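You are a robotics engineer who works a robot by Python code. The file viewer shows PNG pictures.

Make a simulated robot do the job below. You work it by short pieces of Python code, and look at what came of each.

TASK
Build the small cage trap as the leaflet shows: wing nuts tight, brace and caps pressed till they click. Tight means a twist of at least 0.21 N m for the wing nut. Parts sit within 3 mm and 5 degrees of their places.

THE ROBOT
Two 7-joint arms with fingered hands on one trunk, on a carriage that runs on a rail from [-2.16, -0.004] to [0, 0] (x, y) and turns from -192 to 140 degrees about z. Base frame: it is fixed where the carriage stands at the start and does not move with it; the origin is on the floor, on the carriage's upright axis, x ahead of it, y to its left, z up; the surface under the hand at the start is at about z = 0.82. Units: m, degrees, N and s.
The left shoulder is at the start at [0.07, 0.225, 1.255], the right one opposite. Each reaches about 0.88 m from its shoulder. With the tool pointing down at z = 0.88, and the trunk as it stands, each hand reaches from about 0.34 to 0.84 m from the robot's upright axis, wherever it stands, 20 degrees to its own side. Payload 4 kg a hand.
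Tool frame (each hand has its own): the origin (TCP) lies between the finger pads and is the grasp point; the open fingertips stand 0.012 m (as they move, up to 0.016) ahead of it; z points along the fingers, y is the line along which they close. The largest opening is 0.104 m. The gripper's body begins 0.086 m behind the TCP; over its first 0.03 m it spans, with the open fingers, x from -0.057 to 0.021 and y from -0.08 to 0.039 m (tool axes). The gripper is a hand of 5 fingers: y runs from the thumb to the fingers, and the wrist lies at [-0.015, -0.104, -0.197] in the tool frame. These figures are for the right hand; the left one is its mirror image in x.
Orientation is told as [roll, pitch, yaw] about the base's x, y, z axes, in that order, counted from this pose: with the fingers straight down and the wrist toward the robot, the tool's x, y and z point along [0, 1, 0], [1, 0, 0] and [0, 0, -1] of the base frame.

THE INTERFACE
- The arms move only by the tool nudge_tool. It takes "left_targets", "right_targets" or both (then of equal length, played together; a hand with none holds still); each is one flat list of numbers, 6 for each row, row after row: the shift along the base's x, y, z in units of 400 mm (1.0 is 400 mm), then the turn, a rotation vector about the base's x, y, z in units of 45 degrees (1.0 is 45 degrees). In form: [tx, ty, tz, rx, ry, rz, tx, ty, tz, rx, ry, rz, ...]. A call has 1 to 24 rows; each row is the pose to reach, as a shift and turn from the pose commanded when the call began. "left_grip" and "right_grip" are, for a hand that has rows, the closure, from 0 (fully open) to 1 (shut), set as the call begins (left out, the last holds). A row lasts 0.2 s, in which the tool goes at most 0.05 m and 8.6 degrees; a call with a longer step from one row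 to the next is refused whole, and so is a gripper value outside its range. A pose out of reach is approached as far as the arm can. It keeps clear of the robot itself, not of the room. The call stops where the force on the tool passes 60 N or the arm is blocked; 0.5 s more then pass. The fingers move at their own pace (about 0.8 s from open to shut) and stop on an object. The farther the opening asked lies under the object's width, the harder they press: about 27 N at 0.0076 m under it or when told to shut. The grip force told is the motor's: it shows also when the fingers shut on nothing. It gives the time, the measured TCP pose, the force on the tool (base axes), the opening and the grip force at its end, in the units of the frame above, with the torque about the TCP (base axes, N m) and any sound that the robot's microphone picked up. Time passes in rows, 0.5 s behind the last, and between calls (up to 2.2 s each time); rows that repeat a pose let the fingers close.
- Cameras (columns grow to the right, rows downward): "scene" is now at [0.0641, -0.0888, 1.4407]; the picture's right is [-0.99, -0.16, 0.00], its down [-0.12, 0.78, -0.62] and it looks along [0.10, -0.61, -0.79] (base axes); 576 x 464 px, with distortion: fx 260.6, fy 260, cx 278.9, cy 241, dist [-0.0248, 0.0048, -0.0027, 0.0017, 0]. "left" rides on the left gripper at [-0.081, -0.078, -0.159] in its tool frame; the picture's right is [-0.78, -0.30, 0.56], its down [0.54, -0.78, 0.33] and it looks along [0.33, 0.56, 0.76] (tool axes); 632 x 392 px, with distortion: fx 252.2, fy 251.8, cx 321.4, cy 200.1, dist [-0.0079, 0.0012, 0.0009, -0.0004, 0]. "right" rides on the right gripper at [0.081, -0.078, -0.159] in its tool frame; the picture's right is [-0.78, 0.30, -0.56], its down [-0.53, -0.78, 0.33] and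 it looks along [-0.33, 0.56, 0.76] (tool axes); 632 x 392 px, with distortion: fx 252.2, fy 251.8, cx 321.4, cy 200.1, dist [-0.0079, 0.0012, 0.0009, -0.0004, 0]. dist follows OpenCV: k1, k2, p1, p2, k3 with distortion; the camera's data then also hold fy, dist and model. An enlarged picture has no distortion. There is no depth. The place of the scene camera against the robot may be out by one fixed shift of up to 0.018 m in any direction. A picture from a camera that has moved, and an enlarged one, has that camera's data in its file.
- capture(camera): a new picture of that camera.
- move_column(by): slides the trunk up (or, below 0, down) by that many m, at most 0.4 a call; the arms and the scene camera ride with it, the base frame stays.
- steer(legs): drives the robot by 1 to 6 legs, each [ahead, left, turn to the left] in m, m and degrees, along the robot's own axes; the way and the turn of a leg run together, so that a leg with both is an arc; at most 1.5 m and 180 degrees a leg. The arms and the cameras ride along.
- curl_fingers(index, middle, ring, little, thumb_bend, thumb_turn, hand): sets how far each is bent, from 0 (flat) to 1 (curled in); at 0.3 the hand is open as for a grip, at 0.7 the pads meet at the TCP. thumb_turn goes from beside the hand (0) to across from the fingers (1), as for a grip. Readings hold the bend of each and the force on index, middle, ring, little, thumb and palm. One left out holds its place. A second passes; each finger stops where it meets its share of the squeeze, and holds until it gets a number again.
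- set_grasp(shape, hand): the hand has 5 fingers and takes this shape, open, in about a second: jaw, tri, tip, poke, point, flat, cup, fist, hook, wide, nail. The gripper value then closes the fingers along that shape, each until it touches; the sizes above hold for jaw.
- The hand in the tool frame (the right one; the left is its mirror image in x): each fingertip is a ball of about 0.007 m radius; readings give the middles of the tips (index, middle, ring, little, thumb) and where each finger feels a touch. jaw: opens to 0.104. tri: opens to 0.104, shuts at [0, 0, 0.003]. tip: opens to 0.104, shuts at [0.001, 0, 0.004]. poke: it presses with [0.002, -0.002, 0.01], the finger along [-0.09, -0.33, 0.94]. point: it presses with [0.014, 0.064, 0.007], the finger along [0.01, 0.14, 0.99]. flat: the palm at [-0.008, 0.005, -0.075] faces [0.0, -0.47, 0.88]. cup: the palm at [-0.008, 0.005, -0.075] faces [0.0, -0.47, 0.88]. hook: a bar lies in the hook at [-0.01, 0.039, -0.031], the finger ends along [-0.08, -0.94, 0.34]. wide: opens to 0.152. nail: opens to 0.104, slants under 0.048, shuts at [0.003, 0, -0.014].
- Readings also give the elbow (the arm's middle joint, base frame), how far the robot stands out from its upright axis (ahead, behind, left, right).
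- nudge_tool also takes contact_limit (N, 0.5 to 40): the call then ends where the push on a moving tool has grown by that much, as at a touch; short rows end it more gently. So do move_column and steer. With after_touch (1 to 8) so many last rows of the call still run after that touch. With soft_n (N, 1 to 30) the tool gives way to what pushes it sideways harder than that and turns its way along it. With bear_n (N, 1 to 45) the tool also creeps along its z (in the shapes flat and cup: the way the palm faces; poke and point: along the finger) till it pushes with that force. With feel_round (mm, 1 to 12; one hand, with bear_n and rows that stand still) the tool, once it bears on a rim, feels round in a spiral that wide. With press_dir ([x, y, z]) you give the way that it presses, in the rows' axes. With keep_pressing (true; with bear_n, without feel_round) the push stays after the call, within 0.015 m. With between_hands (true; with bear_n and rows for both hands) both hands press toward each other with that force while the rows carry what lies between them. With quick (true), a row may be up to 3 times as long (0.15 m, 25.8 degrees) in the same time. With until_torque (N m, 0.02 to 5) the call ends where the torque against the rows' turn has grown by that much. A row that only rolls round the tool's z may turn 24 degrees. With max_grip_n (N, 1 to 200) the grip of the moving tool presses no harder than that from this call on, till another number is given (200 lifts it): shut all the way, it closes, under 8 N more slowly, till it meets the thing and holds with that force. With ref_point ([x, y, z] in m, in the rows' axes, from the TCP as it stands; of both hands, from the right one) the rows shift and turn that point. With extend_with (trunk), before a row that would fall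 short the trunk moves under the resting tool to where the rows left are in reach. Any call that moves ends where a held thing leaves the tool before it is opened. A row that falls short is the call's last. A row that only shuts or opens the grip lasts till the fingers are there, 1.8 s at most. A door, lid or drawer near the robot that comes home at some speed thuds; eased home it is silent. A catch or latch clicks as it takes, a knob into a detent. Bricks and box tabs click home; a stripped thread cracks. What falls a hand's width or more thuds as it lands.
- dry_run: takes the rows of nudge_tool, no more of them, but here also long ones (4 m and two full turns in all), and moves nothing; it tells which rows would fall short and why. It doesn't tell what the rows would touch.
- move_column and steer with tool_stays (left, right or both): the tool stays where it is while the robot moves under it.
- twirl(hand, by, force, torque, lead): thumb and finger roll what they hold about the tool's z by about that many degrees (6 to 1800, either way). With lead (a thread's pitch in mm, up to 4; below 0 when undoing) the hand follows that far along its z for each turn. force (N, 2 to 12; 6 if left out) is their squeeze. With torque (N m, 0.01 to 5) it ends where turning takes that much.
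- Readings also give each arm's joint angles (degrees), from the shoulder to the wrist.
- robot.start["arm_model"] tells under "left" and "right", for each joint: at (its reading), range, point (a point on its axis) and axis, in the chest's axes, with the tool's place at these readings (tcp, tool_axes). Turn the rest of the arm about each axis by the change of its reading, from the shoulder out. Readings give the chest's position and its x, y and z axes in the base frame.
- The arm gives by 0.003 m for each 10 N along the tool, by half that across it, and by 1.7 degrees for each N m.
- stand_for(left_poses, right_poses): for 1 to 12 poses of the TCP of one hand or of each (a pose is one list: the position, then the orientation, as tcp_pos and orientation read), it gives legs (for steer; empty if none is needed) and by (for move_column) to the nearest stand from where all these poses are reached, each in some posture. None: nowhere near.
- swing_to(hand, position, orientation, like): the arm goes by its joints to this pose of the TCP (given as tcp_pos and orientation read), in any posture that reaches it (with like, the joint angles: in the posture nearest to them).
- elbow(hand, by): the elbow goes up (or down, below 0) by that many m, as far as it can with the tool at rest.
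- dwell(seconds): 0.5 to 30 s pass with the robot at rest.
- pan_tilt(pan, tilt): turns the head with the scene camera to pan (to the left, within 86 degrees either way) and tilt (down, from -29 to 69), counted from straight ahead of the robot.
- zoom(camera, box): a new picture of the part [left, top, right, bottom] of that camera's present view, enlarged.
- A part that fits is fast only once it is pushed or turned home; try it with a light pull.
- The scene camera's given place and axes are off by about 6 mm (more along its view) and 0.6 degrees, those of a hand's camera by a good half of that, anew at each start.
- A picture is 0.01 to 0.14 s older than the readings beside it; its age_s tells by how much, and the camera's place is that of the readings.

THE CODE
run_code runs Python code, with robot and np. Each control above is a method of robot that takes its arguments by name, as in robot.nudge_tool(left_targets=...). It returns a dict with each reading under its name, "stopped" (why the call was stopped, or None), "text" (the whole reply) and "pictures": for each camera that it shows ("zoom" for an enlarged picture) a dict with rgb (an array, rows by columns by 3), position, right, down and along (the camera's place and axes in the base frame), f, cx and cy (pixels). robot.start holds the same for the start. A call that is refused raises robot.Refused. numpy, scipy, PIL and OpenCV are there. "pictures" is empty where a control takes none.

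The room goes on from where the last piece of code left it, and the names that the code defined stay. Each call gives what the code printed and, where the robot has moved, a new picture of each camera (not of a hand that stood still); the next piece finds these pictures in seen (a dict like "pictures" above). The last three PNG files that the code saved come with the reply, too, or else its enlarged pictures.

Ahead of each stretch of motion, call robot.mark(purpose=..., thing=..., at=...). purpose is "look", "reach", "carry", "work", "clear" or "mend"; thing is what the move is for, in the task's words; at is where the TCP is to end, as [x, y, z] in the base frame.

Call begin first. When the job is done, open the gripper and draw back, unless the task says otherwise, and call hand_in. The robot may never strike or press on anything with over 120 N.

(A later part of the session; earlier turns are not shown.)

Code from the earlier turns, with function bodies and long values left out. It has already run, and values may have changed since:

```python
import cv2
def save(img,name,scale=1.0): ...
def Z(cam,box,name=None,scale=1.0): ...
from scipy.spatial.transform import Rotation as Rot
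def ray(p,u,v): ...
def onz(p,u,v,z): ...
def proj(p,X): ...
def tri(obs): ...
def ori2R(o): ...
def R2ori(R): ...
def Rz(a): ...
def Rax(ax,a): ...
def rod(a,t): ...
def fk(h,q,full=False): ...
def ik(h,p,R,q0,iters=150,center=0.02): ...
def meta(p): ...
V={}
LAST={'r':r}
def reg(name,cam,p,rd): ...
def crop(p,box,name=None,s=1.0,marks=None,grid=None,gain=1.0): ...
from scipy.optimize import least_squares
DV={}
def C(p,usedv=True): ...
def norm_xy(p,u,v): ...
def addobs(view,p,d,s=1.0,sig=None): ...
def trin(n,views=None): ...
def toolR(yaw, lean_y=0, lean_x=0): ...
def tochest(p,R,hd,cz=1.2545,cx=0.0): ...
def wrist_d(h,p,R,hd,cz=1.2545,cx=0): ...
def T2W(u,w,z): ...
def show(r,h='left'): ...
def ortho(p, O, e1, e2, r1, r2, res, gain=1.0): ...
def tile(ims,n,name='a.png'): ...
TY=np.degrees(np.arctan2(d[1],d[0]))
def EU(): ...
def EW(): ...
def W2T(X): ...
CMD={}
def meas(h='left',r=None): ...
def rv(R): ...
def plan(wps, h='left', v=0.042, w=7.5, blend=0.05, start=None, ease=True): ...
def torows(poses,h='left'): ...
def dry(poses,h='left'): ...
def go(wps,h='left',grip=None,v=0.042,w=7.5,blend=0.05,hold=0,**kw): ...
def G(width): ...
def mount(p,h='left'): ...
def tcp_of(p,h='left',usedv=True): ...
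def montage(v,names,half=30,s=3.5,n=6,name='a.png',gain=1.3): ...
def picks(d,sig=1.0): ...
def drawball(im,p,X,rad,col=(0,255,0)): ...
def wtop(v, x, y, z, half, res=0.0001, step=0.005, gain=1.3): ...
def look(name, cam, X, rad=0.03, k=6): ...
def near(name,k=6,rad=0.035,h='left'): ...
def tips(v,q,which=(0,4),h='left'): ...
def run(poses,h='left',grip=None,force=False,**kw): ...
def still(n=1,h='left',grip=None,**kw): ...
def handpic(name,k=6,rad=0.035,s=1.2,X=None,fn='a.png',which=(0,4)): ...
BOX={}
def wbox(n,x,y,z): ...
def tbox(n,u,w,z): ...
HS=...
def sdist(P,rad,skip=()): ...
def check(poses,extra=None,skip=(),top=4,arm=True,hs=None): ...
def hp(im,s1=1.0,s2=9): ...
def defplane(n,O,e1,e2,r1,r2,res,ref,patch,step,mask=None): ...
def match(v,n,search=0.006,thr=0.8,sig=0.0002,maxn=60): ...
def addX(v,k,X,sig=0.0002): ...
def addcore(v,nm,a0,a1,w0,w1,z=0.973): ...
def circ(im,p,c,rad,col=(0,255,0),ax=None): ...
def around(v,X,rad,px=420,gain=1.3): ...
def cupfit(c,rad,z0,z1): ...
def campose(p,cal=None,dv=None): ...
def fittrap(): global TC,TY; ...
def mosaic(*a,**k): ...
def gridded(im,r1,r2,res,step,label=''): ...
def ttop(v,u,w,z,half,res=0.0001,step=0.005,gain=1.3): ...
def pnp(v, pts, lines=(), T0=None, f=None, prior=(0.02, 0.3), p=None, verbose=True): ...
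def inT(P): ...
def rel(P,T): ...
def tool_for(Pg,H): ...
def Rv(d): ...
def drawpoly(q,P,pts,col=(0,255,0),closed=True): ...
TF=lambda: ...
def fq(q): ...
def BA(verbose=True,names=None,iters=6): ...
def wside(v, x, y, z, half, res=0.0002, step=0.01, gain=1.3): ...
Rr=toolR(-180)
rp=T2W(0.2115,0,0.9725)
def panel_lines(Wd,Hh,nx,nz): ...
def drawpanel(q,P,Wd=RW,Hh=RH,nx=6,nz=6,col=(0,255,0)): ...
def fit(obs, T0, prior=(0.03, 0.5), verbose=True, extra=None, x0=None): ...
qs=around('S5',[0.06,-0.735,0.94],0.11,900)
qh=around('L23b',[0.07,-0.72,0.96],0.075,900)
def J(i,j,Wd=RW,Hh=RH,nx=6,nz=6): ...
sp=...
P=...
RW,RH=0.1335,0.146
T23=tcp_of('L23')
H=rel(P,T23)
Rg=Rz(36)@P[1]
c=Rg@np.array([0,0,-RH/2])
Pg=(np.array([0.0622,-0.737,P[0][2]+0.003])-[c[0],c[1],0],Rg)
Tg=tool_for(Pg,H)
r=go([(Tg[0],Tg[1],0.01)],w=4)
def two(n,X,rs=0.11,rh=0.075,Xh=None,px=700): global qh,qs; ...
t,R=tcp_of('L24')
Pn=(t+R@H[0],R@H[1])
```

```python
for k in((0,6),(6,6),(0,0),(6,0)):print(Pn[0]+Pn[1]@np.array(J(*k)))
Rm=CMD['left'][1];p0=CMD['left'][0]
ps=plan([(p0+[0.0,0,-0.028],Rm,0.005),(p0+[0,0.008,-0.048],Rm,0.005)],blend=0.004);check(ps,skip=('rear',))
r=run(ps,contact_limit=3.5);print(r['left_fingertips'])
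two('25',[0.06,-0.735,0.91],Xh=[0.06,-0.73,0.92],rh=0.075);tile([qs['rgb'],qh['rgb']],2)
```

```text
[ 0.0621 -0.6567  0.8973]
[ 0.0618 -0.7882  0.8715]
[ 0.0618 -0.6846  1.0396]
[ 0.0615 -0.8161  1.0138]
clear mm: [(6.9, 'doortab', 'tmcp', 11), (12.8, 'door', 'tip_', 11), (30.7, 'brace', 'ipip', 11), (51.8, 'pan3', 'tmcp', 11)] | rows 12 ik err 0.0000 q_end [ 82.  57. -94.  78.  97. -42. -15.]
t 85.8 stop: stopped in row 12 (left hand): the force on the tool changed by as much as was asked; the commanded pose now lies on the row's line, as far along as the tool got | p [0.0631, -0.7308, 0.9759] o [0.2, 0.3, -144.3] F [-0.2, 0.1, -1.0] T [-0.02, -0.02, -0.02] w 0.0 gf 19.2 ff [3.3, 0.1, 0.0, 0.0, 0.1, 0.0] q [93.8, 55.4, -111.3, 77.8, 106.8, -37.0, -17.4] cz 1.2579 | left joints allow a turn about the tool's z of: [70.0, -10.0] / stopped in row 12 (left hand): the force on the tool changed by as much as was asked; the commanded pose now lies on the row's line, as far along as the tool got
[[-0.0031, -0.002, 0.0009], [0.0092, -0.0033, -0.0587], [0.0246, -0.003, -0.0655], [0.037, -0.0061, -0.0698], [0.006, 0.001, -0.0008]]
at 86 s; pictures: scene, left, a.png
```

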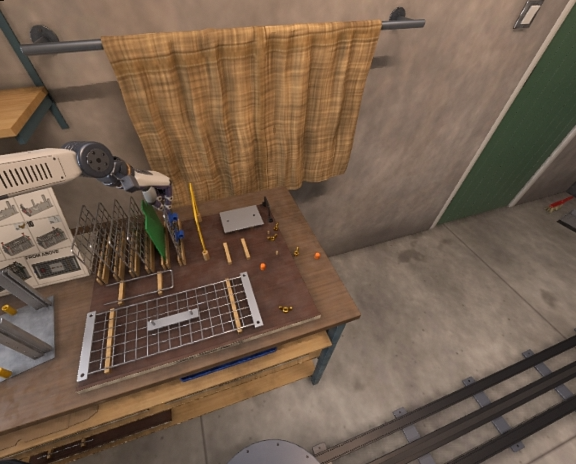

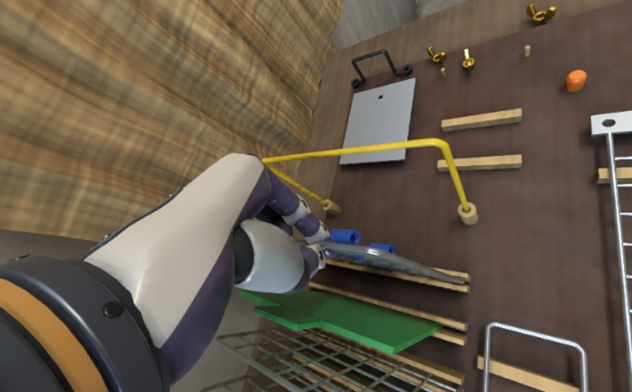

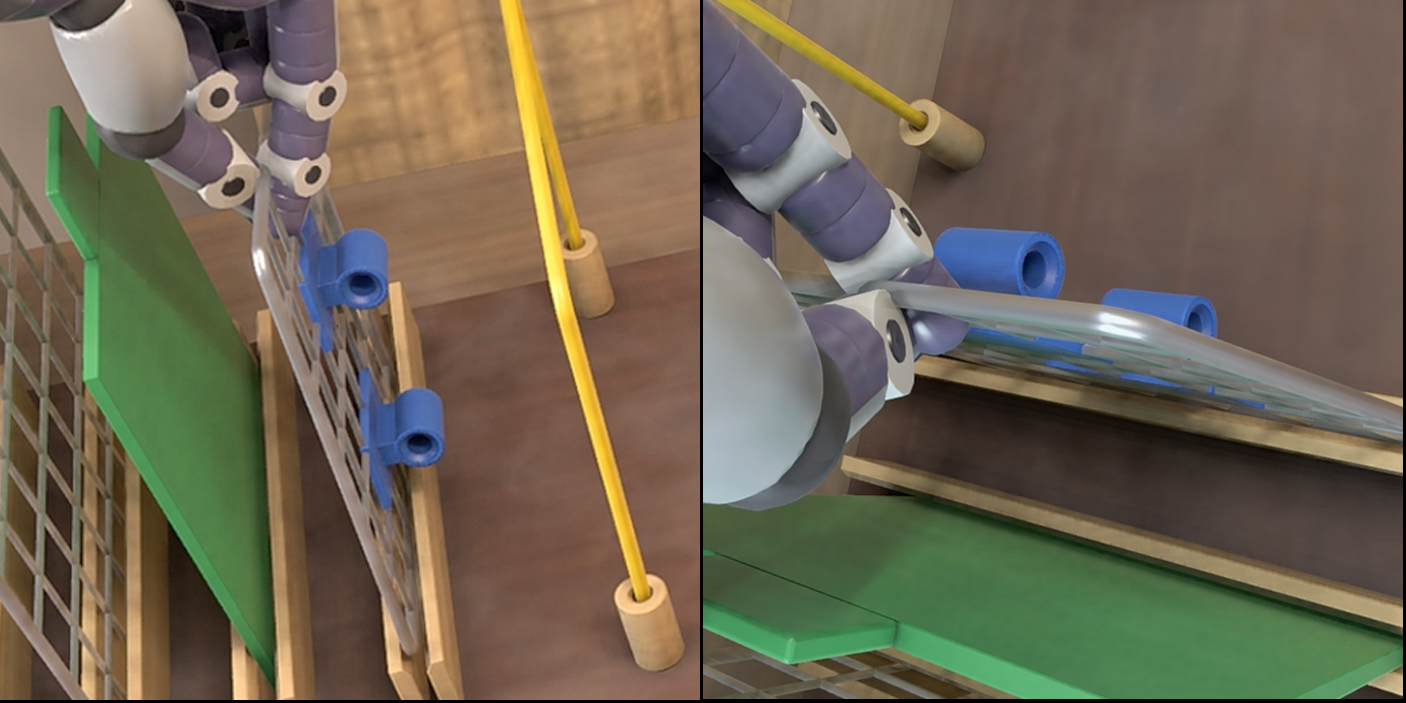

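```python
t,R=tcp_of('L25');CMD['left']=(np.mean([t,meas()[0]],0),Rm);print(CMD['left'][0])
Rl=Rax([1,0,0],-9.5)@Rm
ps=plan([(np.array([0.0622,-0.715,0.9655]),Rl,0.005)],w=2.5);check(ps,skip=('rear',))
r=run(ps,contact_limit=7);print(r['left_fingertips'])
two('26',[0.06,-0.725,0.91],Xh=[0.06,-0.72,0.92],rh=0.075);tile([qs['rgb'],qh['rgb']],2)
```

```text
[ 0.0622 -0.7306  0.9754]
clear mm: [(12.1, 'doortab', 'tmcp', 0), (13.6, 'door', 'tip_', 5), (30.0, 'brace', 'ipip', 5), (50.4, 'pan3', 'tmcp', 5)] | rows 6 ik err 0.0000 q_end [  89.   61. -106.   90.   81.  -30.    0.]
t 87.6 stop: None | p [0.0624, -0.7167, 0.964] o [7.7, -5.2, -144.5] F [-1.2, -0.7, -0.3] T [0.02, -0.03, -0.01] w 0.0 gf 19.9 ff [3.5, 0.1, 0.0, 0.0, 0.0, 0.0] q [96.0, 59.4, -117.1, 89.3, 85.2, -25.7, 0.2] cz 1.258 | left joints allow a turn about the tool's z of: [0.0, 0.0]
   meas-cmd mm [ 0.2 -1.7 -1.5] deg [ 0.22  0.   -0.04]
[[-0.0031, -0.004, 0.0011], [0.0092, -0.0033, -0.0587], [0.0246, -0.003, -0.0655], [0.037, -0.0061, -0.0698], [0.006, 0.001, -0.0008]]
at 88 s; pictures: scene, left, a.png
```

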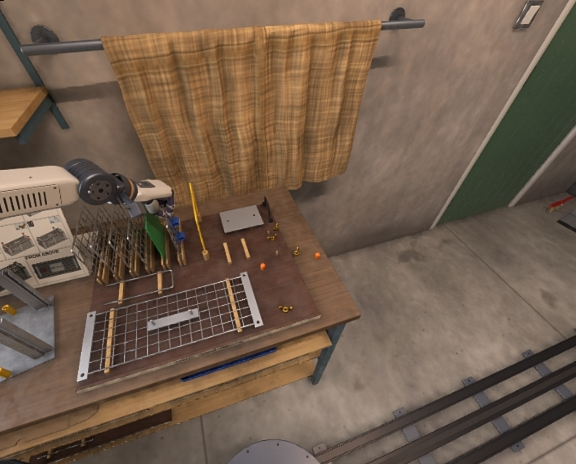

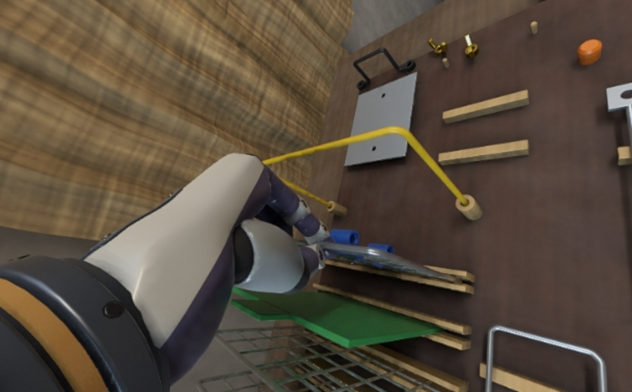

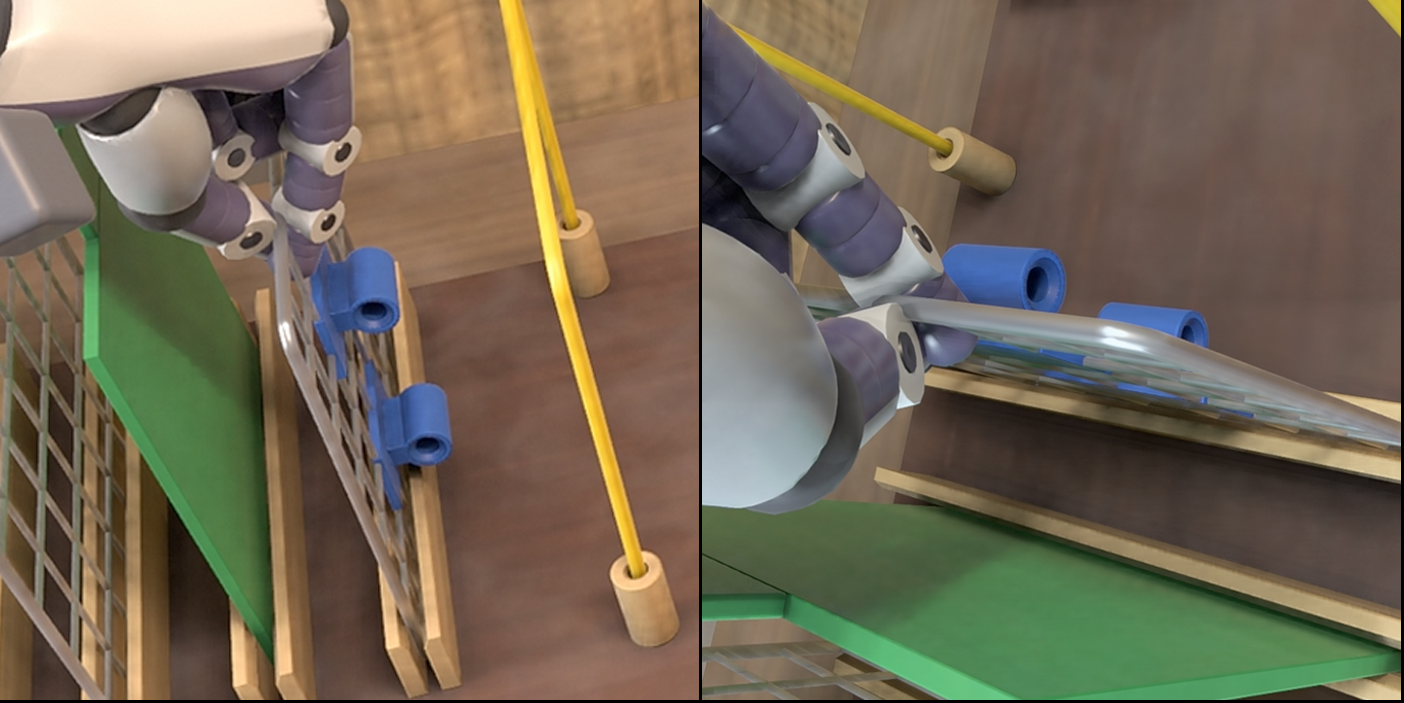

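```python
r=still(3,grip=G(0.02));print(r['left_fingertips'])
p0=CMD['left'][0]
ps=plan([(p0+[-0.002,0,0.014],Rl,0.008),(np.array([0.059,-0.724,0.992]),Rr,0.012)],w=7,blend=0.005);check(ps,skip=('rear',))
r=run(ps,contact_limit=6);print(r['left_fingertips'])
two('27',[0.06,-0.725,0.93],Xh=[0.06,-0.71,0.95],rh=0.06)
t,R=tcp_of('L27');print(t,R2ori(R))
tile([wtop(v,0.06,-0.725,0.975,(0.015,0.08),0.00018,0.005) for v in('L27','S27')]+[wside('L27',0.06,-0.70,0.95,(0.055,0.04),0.00018,0.005)],3)
```

```text
t 89.3 stop: None | p [0.0623, -0.7156, 0.9638] o [7.5, -5.1, -144.6] F [0.0, -0.8, 0.4] T [-0.03, 0.0, -0.01] w 0.0199 gf 0.1 ff [0.0, 0.0, 0.0, 0.0, 0.0, 0.1] q [96.0, 59.4, -117.0, 89.1, 85.6, -25.8, -0.2] cz 1.258 | left joints allow a turn about the tool's z of: [0.0, 0.0]
   meas-cmd mm [ 0.1 -0.6 -1.7] deg [ 0.44  0.04 -0.16]
[[0.0003, 0.0167, 0.0033], [0.0088, -0.0025, -0.0474], [0.0255, -0.0073, -0.0562], [0.0358, -0.0076, -0.0618], [0.0002, -0.0169, 0.0026]]
clear mm: [(12.0, 'doortab', 'tip_', 6), (14.6, 'door', 'tip_', 0), (30.9, 'brace', 'ipip', 0), (52.4, 'pan3', 'tmcp', 0)] | rows 9 ik err 0.0000 q_end [ 82.  49. -88.  60. 121. -66. -66.]
t 91.8 stop: None | p [0.0591, -0.7255, 0.9903] o [-0.1, 0.0, 179.5] F [0.4, 0.4, 0.3] T [-0.01, 0.02, 0.01] w 0.0199 gf 0.0 ff [0.0, 0.1, 0.0, 0.0, 0.1, 0.0] q [86.6, 48.6, -98.5, 58.6, 129.1, -62.8, -70.2] cz 1.2614 | left joints allow a turn about the tool's z of: [40.0, -210.0]
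   meas-cmd mm [ 0.1 -1.5 -1.7] deg [ 0.1 -0.  -0.5]
[[0.0003, 0.0167, 0.0033], [0.0088, -0.0025, -0.0474], [0.0255, -0.0073, -0.0562], [0.0358, -0.0076, -0.0618], [0.0002, -0.0169, 0.0026]]
[ 0.0595 -0.7254  0.9912] [ -0.0044  -0.1561 179.5533]
at 92 s; pictures: scene, left, a.png
```

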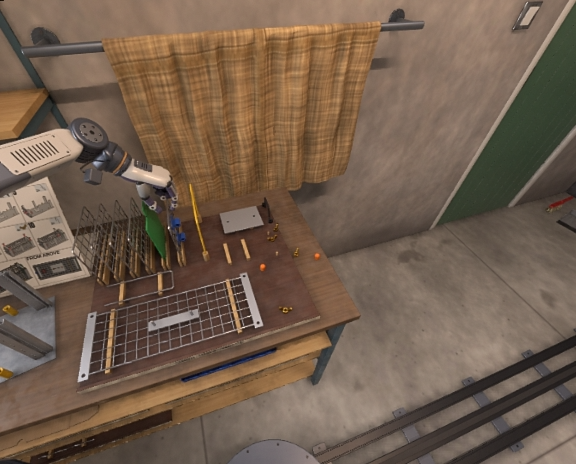

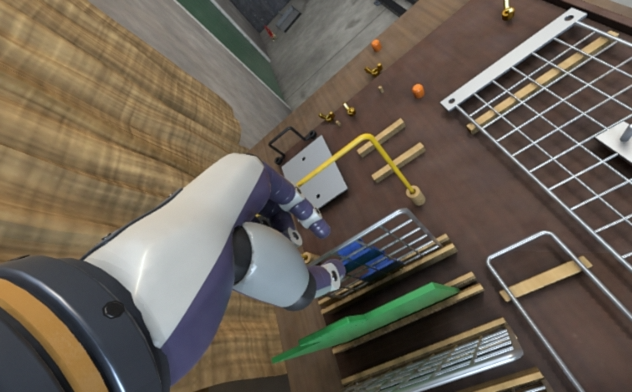

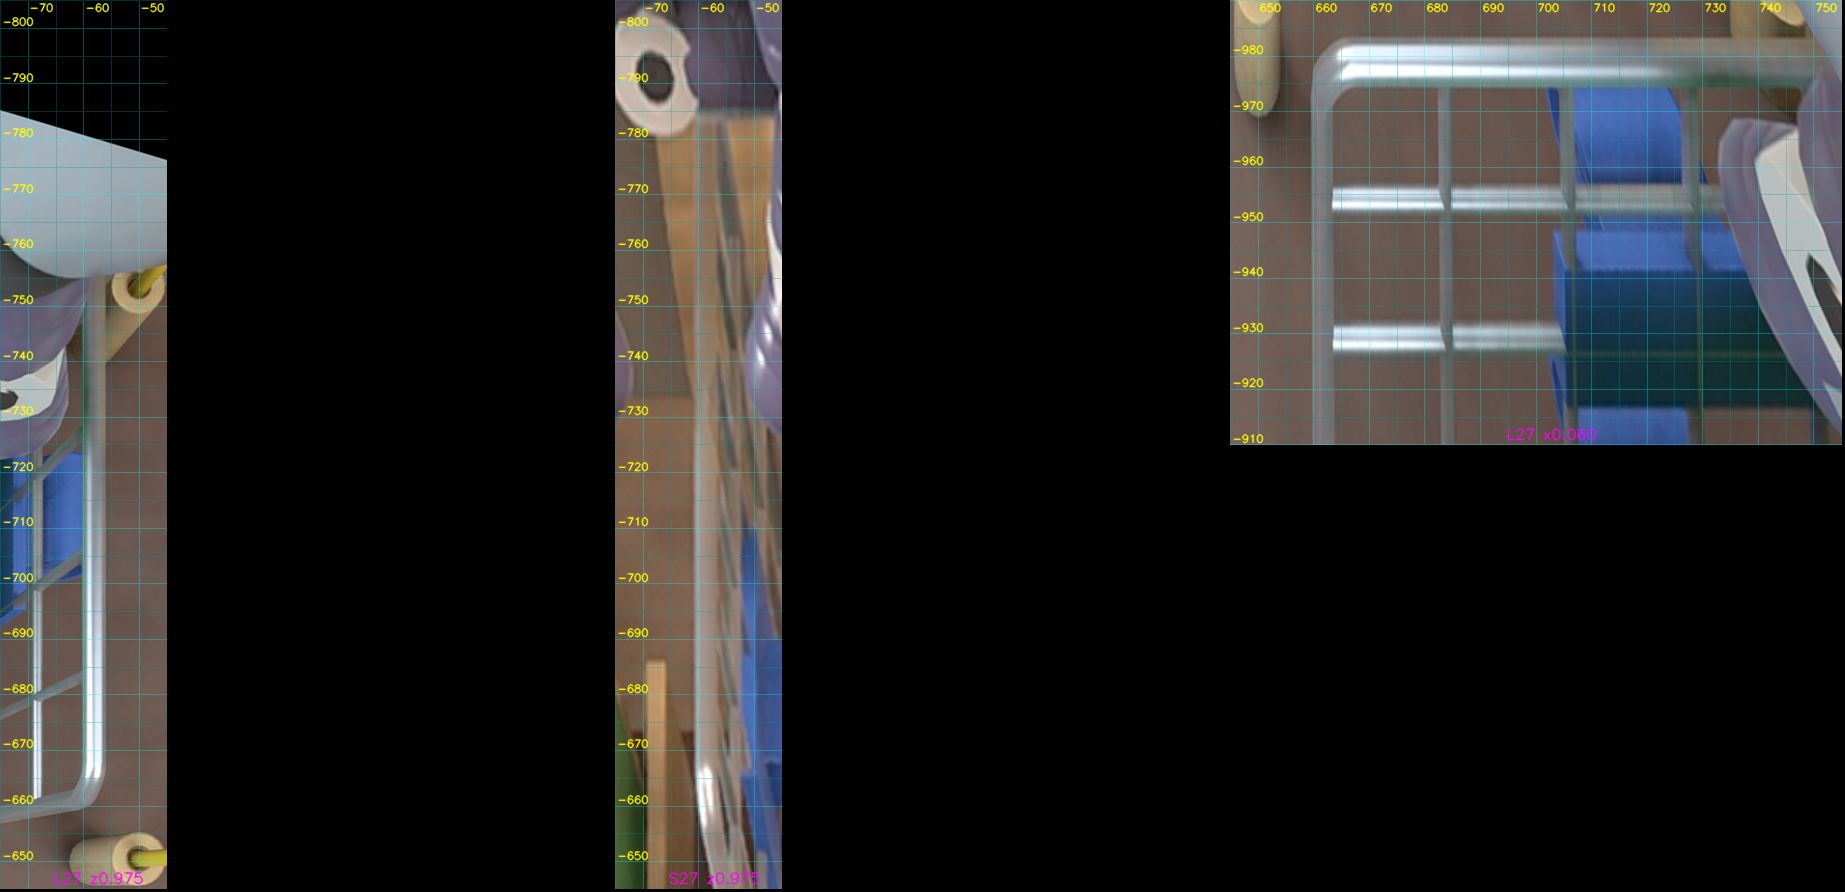

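```python
def tile(ims,n,name='a.png'):
    rows=[]
    for k in range(0,len(ims),n):
        g=ims[k:k+n];h=max(i.shape[0] for i in g);rows.append(np.hstack([np.pad(i,((0,h+3-i.shape[0]),(0,3),(0,0))) for i in g]))
    w=max(i.shape[1] for i in rows);save(np.vstack([np.pad(i,((0,0),(0,w-i.shape[1]),(0,0))) for i in rows]),name)
def fkw(r=None,h='left'):
    r=r or LAST['r'];p,R=fk(h,r[h+'_joint angles']);Q=Rz(r['robot x, y, heading'][2]);return Q@p+np.array(r['chest position']),Q@R
print(fkw()[0])
CMD['left']=(np.mean([t,meas()[0]],0),R)
rg=np.array([0.0578,-0.7293,0.9785])
robot.mark(purpose="mend",thing="rear panel",at=rg.tolist())
r=go([(rg,Rr,0.006)],grip=G(0.012));print(r['left_fingertips'],fkw()[0])
r=still(1,grip=1.0,max_grip_n=6);print(r['left_fingertips'],fkw()[0])
handpic('L28',rad=0.03);
```

```text
[ 0.0583 -0.7232  0.9895]
t 93.0 stop: None | p [0.058, -0.7292, 0.9787] o [0.0, 0.1, -179.9] F [-0.2, 0.0, 0.3] T [0.03, 0.01, 0.0] w 0.0101 gf 0.0 ff [0.0, 0.1, 0.0, 0.0, 0.0, 0.0] q [85.2, 47.5, -98.0, 56.7, 129.1, -62.1, -70.8] cz 1.2613 | left joints allow a turn about the tool's z of: [30.0, -40.0]
   meas-cmd mm [0.2 0.1 0.2] deg [ 0.  -0.1  0.1]
[[-0.0006, 0.0132, 0.0038], [0.0089, -0.0043, -0.0471], [0.0254, -0.0067, -0.0553], [0.0361, -0.0075, -0.0617], [0.0, -0.014, 0.0025]] [ 0.0566 -0.7281  0.9788]
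t 94.0 stop: None | p [0.0574, -0.7287, 0.9774] o [0.0, 0.2, -179.9] F [1.9, -0.2, -0.3] T [0.03, -0.01, 0.02] w 0.0002 gf 6.3 ff [4.9, 0.0, 0.0, 0.0, 6.2, 0.0] q [85.1, 47.5, -98.1, 56.8, 129.0, -62.1, -70.8] cz 1.2613 | left joints allow a turn about the tool's z of: [30.0, -40.0]
   meas-cmd mm [-0.4  0.6 -1.1] deg [ 0.  -0.2  0.1]
[[-0.0015, 0.0074, 0.0041], [0.0098, -0.0039, -0.0491], [0.0255, -0.0068, -0.0575], [0.0359, -0.0077, -0.0636], [0.0002, -0.0069, 0.0035]] [ 0.0571 -0.7273  0.9769]
L28 [ 0.0582 -0.7289  0.9784]
at 94 s; pictures: scene, left, a.png
```

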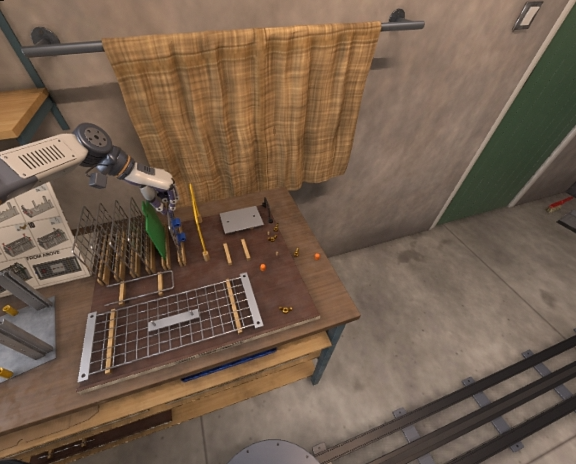

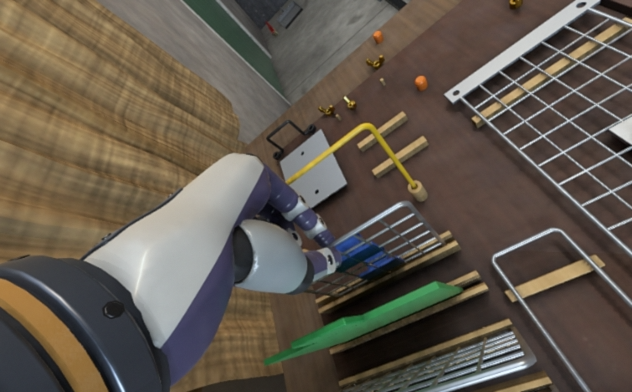

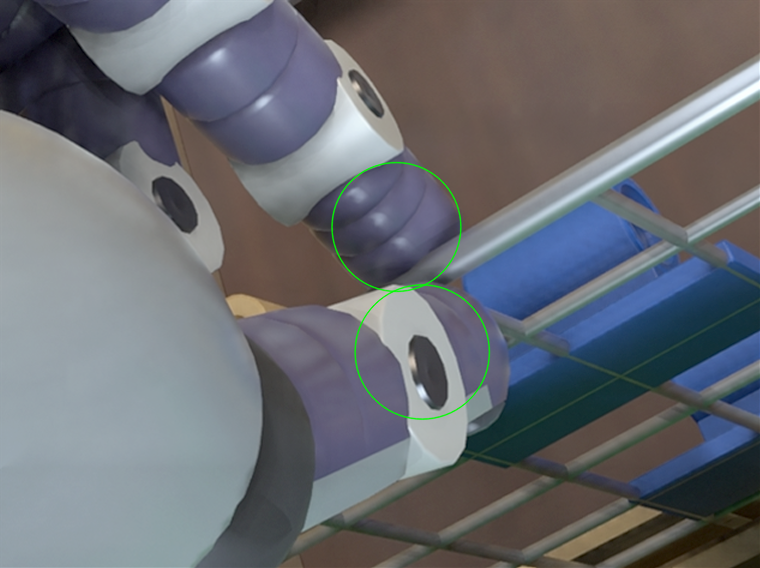

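```python
robot.mark(purpose="carry",thing="rear panel",at=rp.tolist())
r=go([(rg+[0.001,0,0.04],Rr,0.012)]);print(r['left_fingertips'])
two('29',[0.06,-0.729,0.945],Xh=[0.06,-0.72,0.97],rh=0.075)
t,R=tcp_of('L29');Pn=(t+[0,0,-0.0035],Rz(90));drawpanel(qs,Pn);drawpanel(qh,Pn);tile([qs['rgb'],qh['rgb']],2)
```

```text
t 95.5 stop: None | p [0.0579, -0.7286, 1.0172] o [0.0, 0.1, -179.9] F [0.6, 0.2, -1.1] T [-0.02, 0.02, 0.01] w 0.0 gf 6.0 ff [5.9, 0.1, 0.0, 0.0, 5.7, 0.1] q [88.7, 48.8, -96.9, 58.8, 127.4, -65.2, -67.5] cz 1.2613 | left joints allow a turn about the tool's z of: [40.0, -210.0]
   meas-cmd mm [-0.9  0.7 -1.3] deg [ 0.  -0.1  0.1]
[[-0.0012, 0.0072, 0.0045], [0.0095, -0.0029, -0.0592], [0.025, -0.0047, -0.0658], [0.0365, -0.006, -0.0713], [0.0002, -0.0069, 0.0035]]
at 95 s; pictures: scene, left, a.png
```

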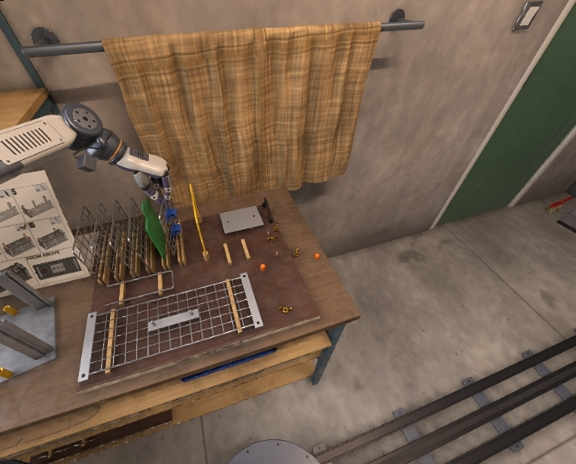

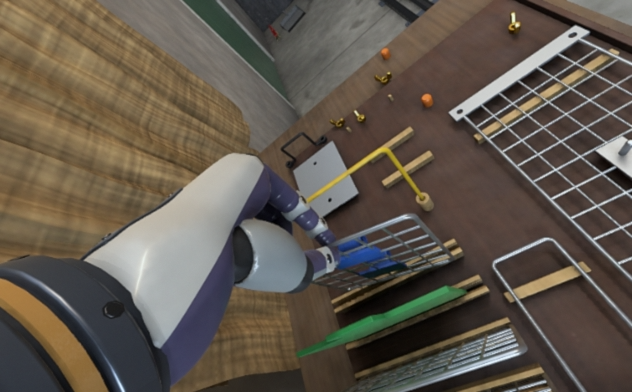

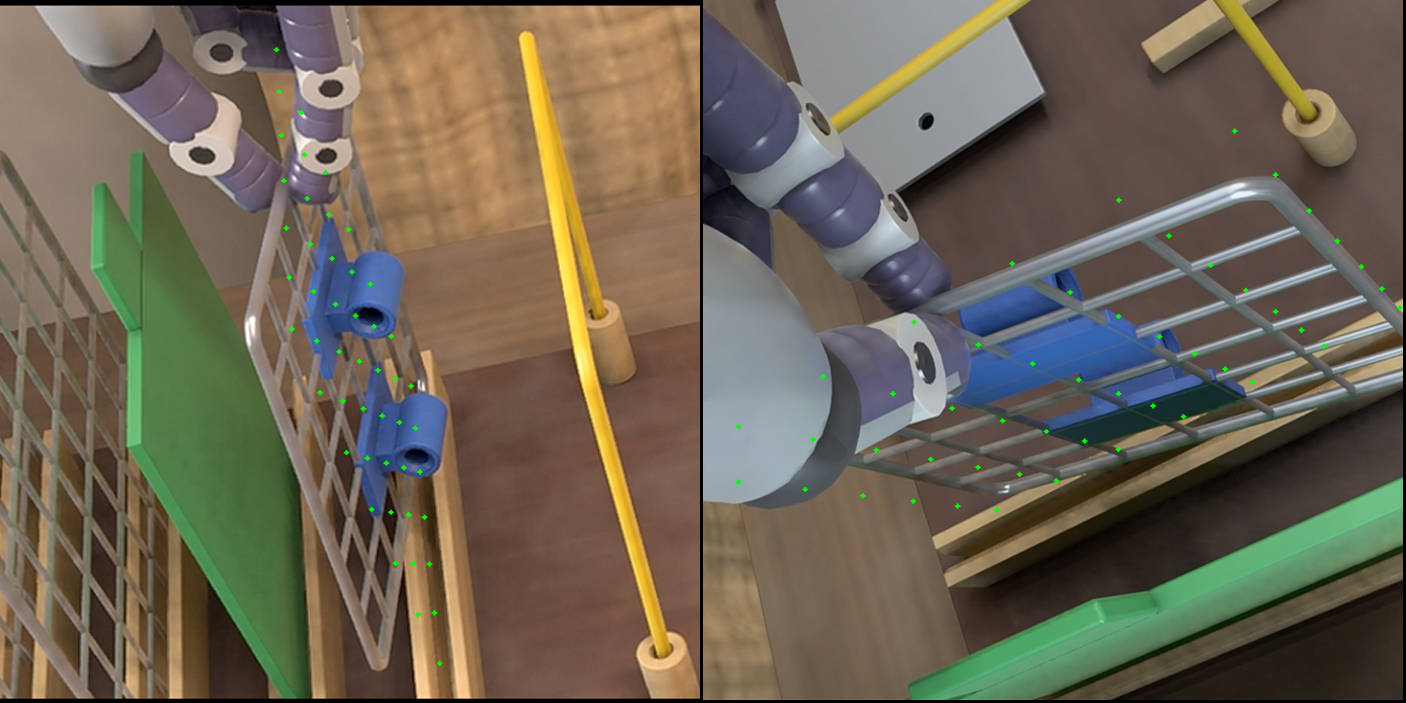

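```python
def panel_segs(Wd,Hh,nx,nz,skip=()):
    S=[]
    for i in range(nx+1):
        for j in range(nz):
            a,b=np.array(J(i,j,Wd,Hh,nx,nz)),np.array(J(i,j+1,Wd,Hh,nx,nz));fr=i in(0,nx)
            S.append((a+(b-a)*(0.35 if fr and j==0 else 0.18),a+(b-a)*(0.65 if fr and j==nz-1 else 0.82),0.002 if fr else 0.001))
    for j in range(nz+1):
        for i in range(nx):
            a,b=np.array(J(i,j,Wd,Hh,nx,nz)),np.array(J(i+1,j,Wd,Hh,nx,nz));fr=j in(0,nz)
            S.append((a+(b-a)*(0.35 if fr and i==0 else 0.18),a+(b-a)*(0.65 if fr and i==nx-1 else 0.82),0.002 if fr else 0.001))
    return S
def hand_mask(p,X,T):
    # True where the hand hides world point X
    Cc=T[0]+HS[:,:3]@T[1].T;o=p['position'];d=X-o;L=np.linalg.norm(d);d=d/L;s=(Cc-o)@d
    m=(s>0.03)&(s<L+0.004)&(np.linalg.norm(Cc-o-np.outer(s,d),axis=1)<HS[:,3]+0.002);return m[:-2].any() if p['cam']=='left' else m.any()
def seg_obs(p,A,B,rad,search,T=None):
    mid=(A+B)/2;o=p['position'];dv=mid-o;dist=np.linalg.norm(dv);n=np.cross(B-A,dv);sn=np.linalg.norm(n)/dist/np.linalg.norm(B-A);n/=np.linalg.norm(n)
    if sn<0.25 or (T is not None and (hand_mask(p,A,T) or hand_mask(p,B,T))):return None
    st=0.0001;s=np.arange(-search-rad-0.001,search+rad+0.001,st);tt=np.linspace(0,1,12)
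    X=(A+np.outer(tt,B-A))[:,None,:]+s[None,:,None]*n-o;z=X@p['along']
    u=(X@p['right']/z*p['f']+p['cx']).astype(np.float32);v=(X@p['down']/z*p['f']+p['cy']).astype(np.float32)
    if u.min()<3 or v.min()<3 or u.max()>p['rgb'].shape[1]-4 or v.max()>p['rgb'].shape[0]-4:return None
    im=cv2.remap(p['rgb'],u,v,cv2.INTER_LINEAR).astype(np.float32)
    if (im.sum(2)==0).any():return None
    pr=np.median(np.sqrt(im+10),0);g=np.linalg.norm(np.gradient(cv2.GaussianBlur(pr,(1,0),sigmaX=0.01,sigmaY=1.5),axis=0),axis=1)
    k=int(round(rad/st));m=int(round(search/st));c=len(s)//2;idx=np.arange(c-m,c+m+1)
    gm=np.maximum(g,np.maximum(np.roll(g,1),np.roll(g,-1)))
    sc=np.sqrt(gm[idx-k]*gm[idx+k])-0.5*(g[np.clip(idx-k-6,0,None)]+g[np.clip(idx+k+6,0,len(g)-1)])*0.5
    i=sc.argmax()
    return o,mid+n*s[idx[i]],float(sc[i])
def wirefit(views,segs,P0,searches=(0.004,0.002,0.001,0.0008),T=None,prior=(0.005,0.15),pin=None,verbose=True,scale=None):
    P=P0;ps_=[C(v) if isinstance(v,str) else v for v in views];sc3=np.ones(3)
    for se in searches:
        L=[]
        for p in ps_:
            for a,b,rad in segs:
                ob=seg_obs(p,P[0]+P[1]@(a*sc3),P[0]+P[1]@(b*sc3),rad,se,T)
                if ob and ob[2]>0.02:L.append(np.r_[a,b,ob[0],(ob[1]-ob[0])/np.linalg.norm(ob[1]-ob[0]),min(ob[2],0.25)/0.25])
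        L=np.array(L);a,b,o,d,wt=L[:,:3],L[:,3:6],L[:,6:9],L[:,9:12],np.sqrt(L[:,12])
        def raw(x):
            R=Rot.from_rotvec(x[3:6]).as_matrix()@P0[1];t=P0[0]+x[:3];s=1+x[6:] if scale else 1
            n=np.cross(((b-a)*s)@R.T,d);n/=np.linalg.norm(n,axis=1)[:,None];return ((t+(a*s)@R.T-o)*n).sum(1)
        x=np.r_[P[0]-P0[0],rv(P[1]@P0[1].T),(sc3-1) if scale else []]
        for it in range(6):
            e=raw(x);w_=wt/(1+(e/(se*(0.6 if it<2 else 0.25)))**2)
            s_=least_squares(lambda x:np.r_[raw(x)*w_/0.0002,x[:3]/prior[0],x[3:6]/prior[1],x[6:]/(scale or 1)],x);x=s_.x
        P=(P0[0]+x[:3],Rot.from_rotvec(x[3:6]).as_matrix()@P0[1])
        if scale:sc3=1+x[6:]
    e=raw(x);sd=np.sqrt(np.diag(np.linalg.inv(s_.jac.T@s_.jac)))
    if verbose:print('wirefit n',len(e),'inl',(np.abs(e)<0.0003).sum(),'med mm',np.round(np.median(np.abs(e))*1000,2),'sd',np.round(np.r_[sd[:3]*1000,np.degrees(sd[3:6])],2),('scale',sc3) if scale else '')
    return P
def ypr(P,ref=0):return np.round(Rot.from_matrix(Rz(-ref)@P[1]).as_euler('ZYX',degrees=True),2)
RS=panel_segs(RW,RH,6,6)
two('29',[0.06,-0.729,0.945],Xh=[0.06,-0.72,0.96],rh=0.085)
Pi=fit([(qs,[],[])],Pn,verbose=False) if False else (Pn[0],Rz(79)@Rax([1,0,0],-1.5))
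T29=tcp_of('L29');P=wirefit(['L29'],RS,Pi,T=T29,searches=(0.005,0.004,0.002,0.001,0.0008));print(P[0],ypr(P));P2=wirefit(['L29','S29'],RS,P,T=T29,searches=(0.002,0.001,0.0008),scale=0.02);print(P2[0],ypr(P2))
drawpanel(qs,P);drawpanel(qh,P);tile([qs['rgb'],qh['rgb']],2);H=rel(P,T29);print(H[0])
```

```text
wirefit n 60 inl 50 med mm 0.1 sd [0.24 0.16 0.62 0.09 0.09 0.09] 
[ 0.0588 -0.7257  1.0166] [80.37 -0.49 -2.46]
wirefit n 127 inl 100 med mm 0.1 sd [0.07 0.14 0.17 0.08 0.04 0.05] ('scale', array([1.0048, 1.    , 0.9891]))
[ 0.058  -0.7263  1.0148] [80.31 -0.66 -2.74]
[-0.0017 -0.0001  0.0006]
at 95 s; pictures: a.png
```

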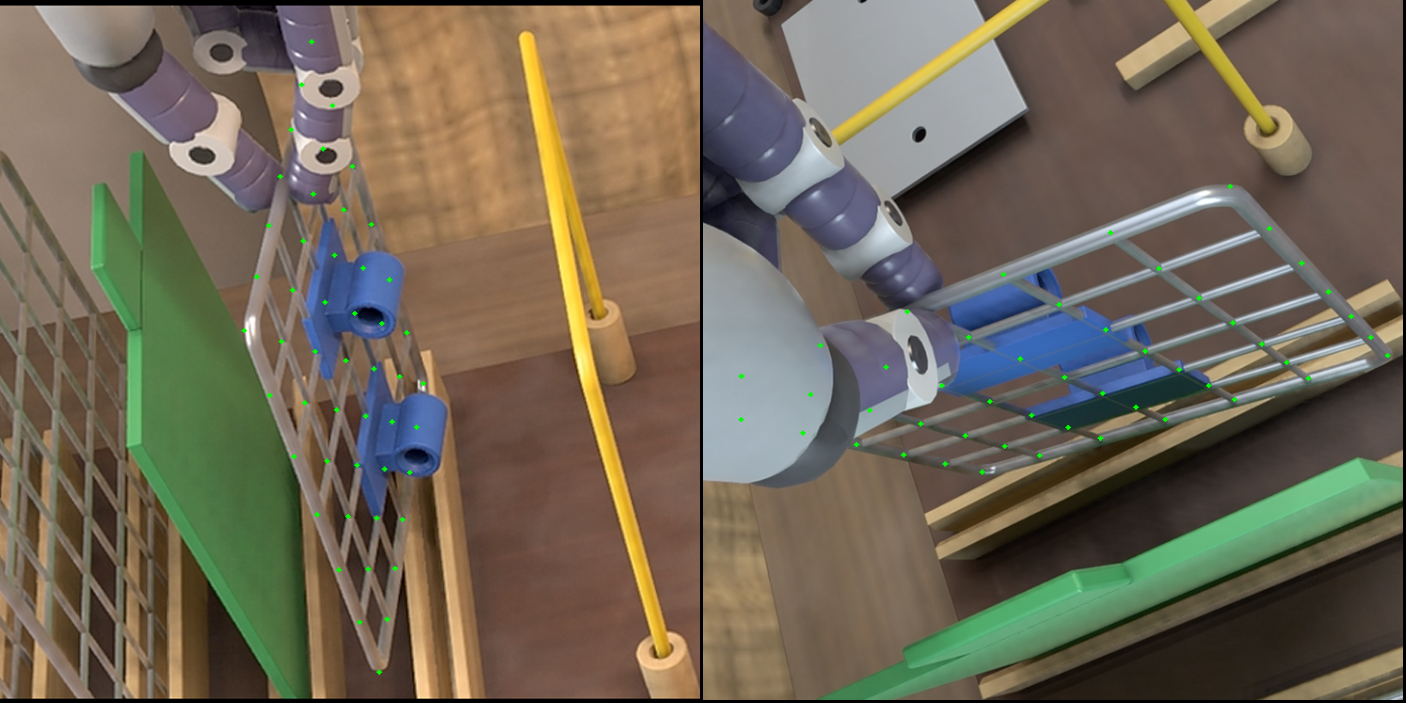

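```python
RW,RH=0.134,0.145;RS=panel_segs(RW,RH,6,6)
P=wirefit(['L29'],RS,P,T=T29,searches=(0.002,0.001,0.0008));H=rel(P,T29);print(H[0],ypr(P))
def panel_spheres(H,Wd,Hh):return np.array([np.r_[H[0]+H[1]@np.array([x,0,-z]),0.003] for x in np.linspace(-Wd/2,Wd/2,9) for z in(0.02,Hh/2,Hh)])
BOX.pop('rear',None)
URS=0.2115
# yaw only is corrected; the bottom edge is put over the slots
Rgoal=Rz(TY-90-ypr(P)[0])@P[1];bot=T2W(URS,0,0.988);Pg=(bot-Rgoal@np.array([0,0,-RH]),Rgoal);Tg=tool_for(Pg,H);print(W2T(Tg[0]),R2ori(Tg[1]))
CMD['left']=(np.mean([T29[0],meas()[0]],0),Rr);p0=CMD['left'][0];yg=R2ori(Tg[1])[2]
p1=plan([(p0+[0,0.005,0.08],Rr),([0.075,-0.69,1.175],Rr)],v=0.035)
p2=plan([([0.30,-0.61,1.19],toolR(-115)),([0.62,-0.52,1.185],toolR(-30)),(Tg[0]+[-0.01,0,0.045],toolR(yg-3)),(Tg[0],Tg[1],0.02)],start=p1[-1],v=0.05,w=11,blend=0.05)
check(p1+p2,extra=panel_spheres(H,RW,RH));print(len(p1),len(p2),dry(p1+p2))
```

```text
wirefit n 59 inl 51 med mm 0.07 sd [0.23 0.15 0.58 0.08 0.08 0.09] 
[-0.0014  0.0004  0.002 ] [80.35 -0.61 -2.66]
[0.2176 0.0028 1.1349] [ 0.0234  0.0004 21.6937]
clear mm: [(10.3, 'postRN', 'part', 28), (11.1, 'studRF', 'part', 28), (11.4, 'studRN', 'part', 28), (11.7, 'postRF', 'part', 28)] | rows 29 ik err 0.0000 q_end [ 82.  95. -61.  34.  38. -89.  68.]
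7 22 left hand would fall short: row 21 (row 21: the arm is stretched; short by 0.031 m and 244.0 degrees; another posture of the arm reaches the last pose; with extend_with the robot looks for a place from which the rows are in reach)
left fingertips at the last pose, as now bent (base frame): [[0.828, -0.473, 1.132], [0.814, -0.466, 1.195], [0.808, -0.452, 1.202], [0.801, -0.441, 1.207], [0.814, -0.476, 1.133]]
at 95 s; pictures: scene
```

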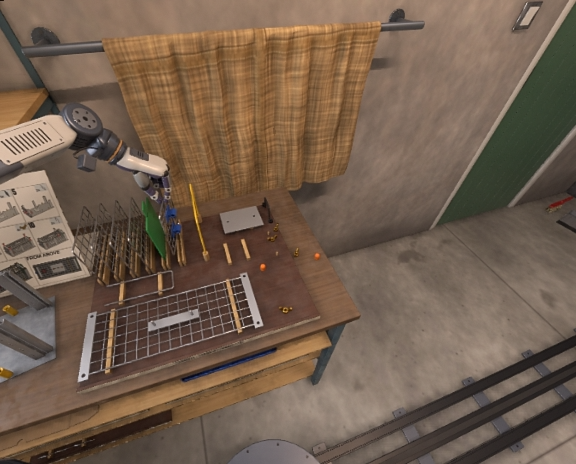

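```python
def torows(poses,h='left'):
    p0,R0_=CMD[h];out=[];prev=np.zeros(3)
    for p,R in poses:
        v=rv(R@R0_.T);a=np.linalg.norm(v)
        if a>1e-6:
            alt=v*(1-2*np.pi/a)
            if np.linalg.norm(alt-prev)<np.linalg.norm(v-prev):v=alt
        prev=v;out+=[float(x) for x in np.r_[(p-p0)/0.4,np.degrees(v)/45]]
    return out
tx=dry(p1+p2);print(tx)
if tx.startswith('every'):
    r=run(p1);r=run(p2,quick=True);print(r['left_fingertips'])
    mosaic('L30','left',[260,60,560,392],5);match('L30','pl',thr=0.7);match('L30','lf',search=0.008);BA(False);fittrap();print(DV.get('L30'))
    T=tcp_of('L30');Pn=(T[0]+T[1]@H[0],T[1]@H[1]);P=wirefit(['L30'],RS,Pn,T=T,searches=(0.005,0.003,0.002,0.001,0.0008));print(W2T(P[0]),ypr(P,TY-90),rel(P,T)[0])
    for k in((0,6),(6,6)):print(W2T(P[0]+P[1]@np.array(J(*k))))
    q=around('L30',T2W(0.21,0,1.03),0.11,1000);drawpanel(q,P);save(q['rgb'],'a.png')
```

```text
every row is in reach
left fingertips at the last pose, as now bent (base frame): [[0.828, -0.473, 1.132], [0.814, -0.466, 1.195], [0.808, -0.452, 1.202], [0.801, -0.442, 1.207], [0.814, -0.476, 1.133]]
t 97.3 stop: None | p [0.0743, -0.6915, 1.1784] o [0.1, 0.2, -179.9] F [0.4, 0.3, -2.4] T [0.04, 0.0, 0.02] w 0.0 gf 5.9 ff [6.2, 0.1, 0.1, 0.0, 6.0, 0.0] q [106.9, 54.7, -97.1, 68.6, 126.3, -77.5, -54.4] cz 1.2587 | left joints allow a turn about the tool's z of: [50.0, -210.0]
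   meas-cmd mm [-0.7 -1.5  3.4] deg [-0.1 -0.2  0.1]
t 102.1 stop: None | p [0.821, -0.472, 1.1343] o [0.0, 0.1, 21.8] F [0.5, 0.2, -1.3] T [0.0, 0.01, 0.0] w 0.0 gf 6.3 ff [5.6, 0.0, 0.0, 0.0, 5.3, 0.0] q [113.2, 94.4, -83.4, 34.3, 29.4, -90.6, 65.7] cz 1.2597 | left joints allow a turn about the tool's z of: [90.0, -10.0]
   meas-cmd mm [ 1.   1.  -0.6] deg [-0.06  0.08  0.11]
[[-0.0012, 0.0072, 0.0045], [0.0076, -0.0027, -0.058], [0.025, -0.0047, -0.0658], [0.0365, -0.006, -0.0713], [-0.001, -0.0061, 0.0025]]
L30 pl 9 shift mm [-1.1   0.04] sd [0.2  0.23]
L30 lf no match
[ 0.6076 -0.5207] post z 0.9729212166262526 0.9729957764680286 plate z 0.8230037523196061
[ 0.     -0.0002  0.0002 -0.0002  0.0001 -0.0005]
wirefit n 60 inl 49 med mm 0.09 sd [0.18 0.2  0.56 0.09 0.07 0.09] 
[0.2201 0.0019 1.1331] [ 4.12 -0.71 -4.03] [-0.0019  0.001   0.0008]
[ 0.2148 -0.0674  0.9893]
[0.2052 0.0662 0.9877]
at 102 s; pictures: scene, left, a.png
```

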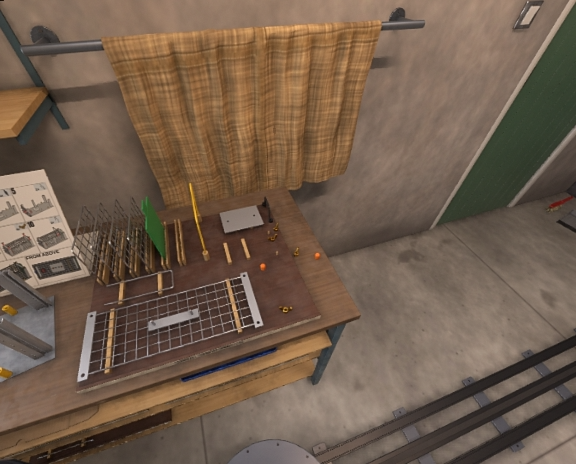

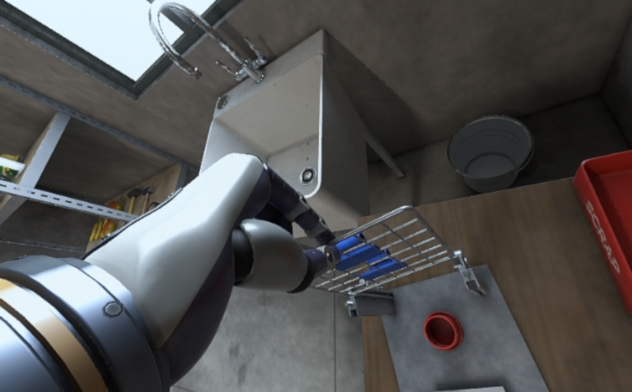

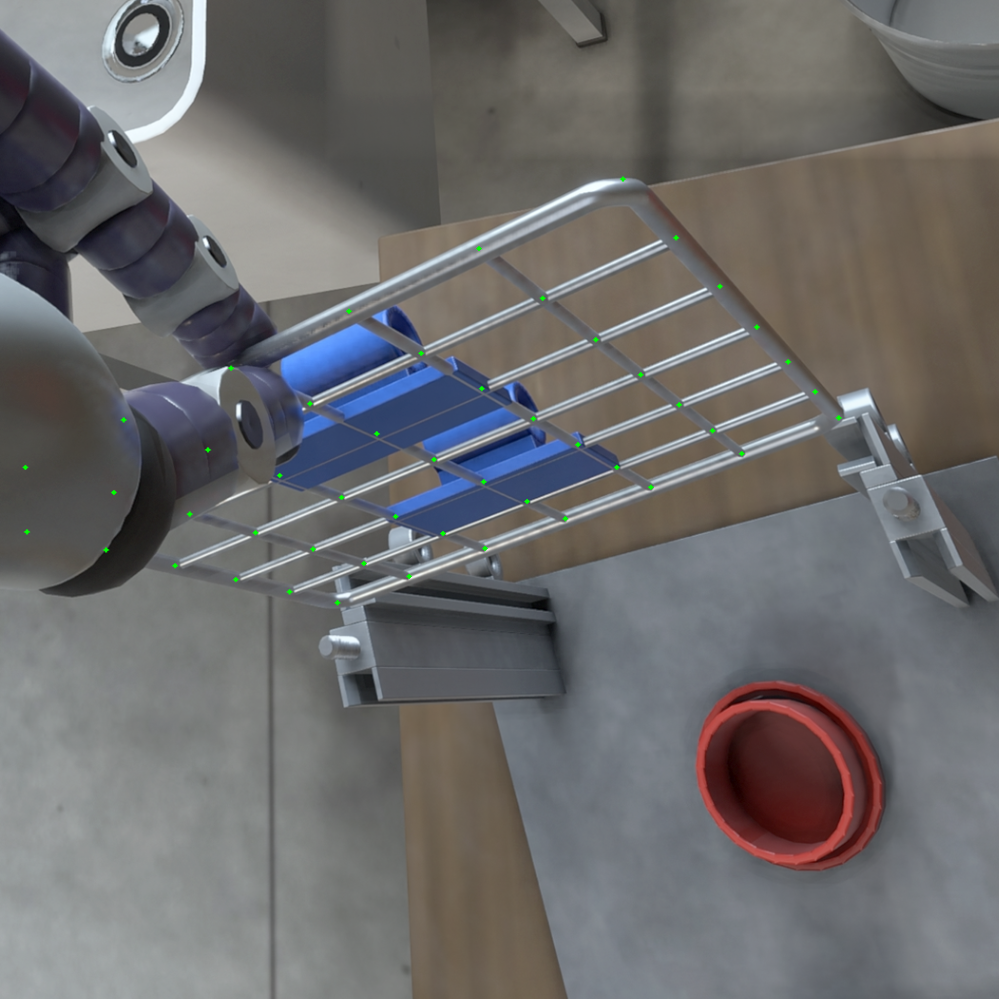

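```python
tile([ttop('L30',0.205,s*0.07,0.973,0.022,0.00008) for s in(-1,1)],2)
```

```text
at 102 s; pictures: a.png
```

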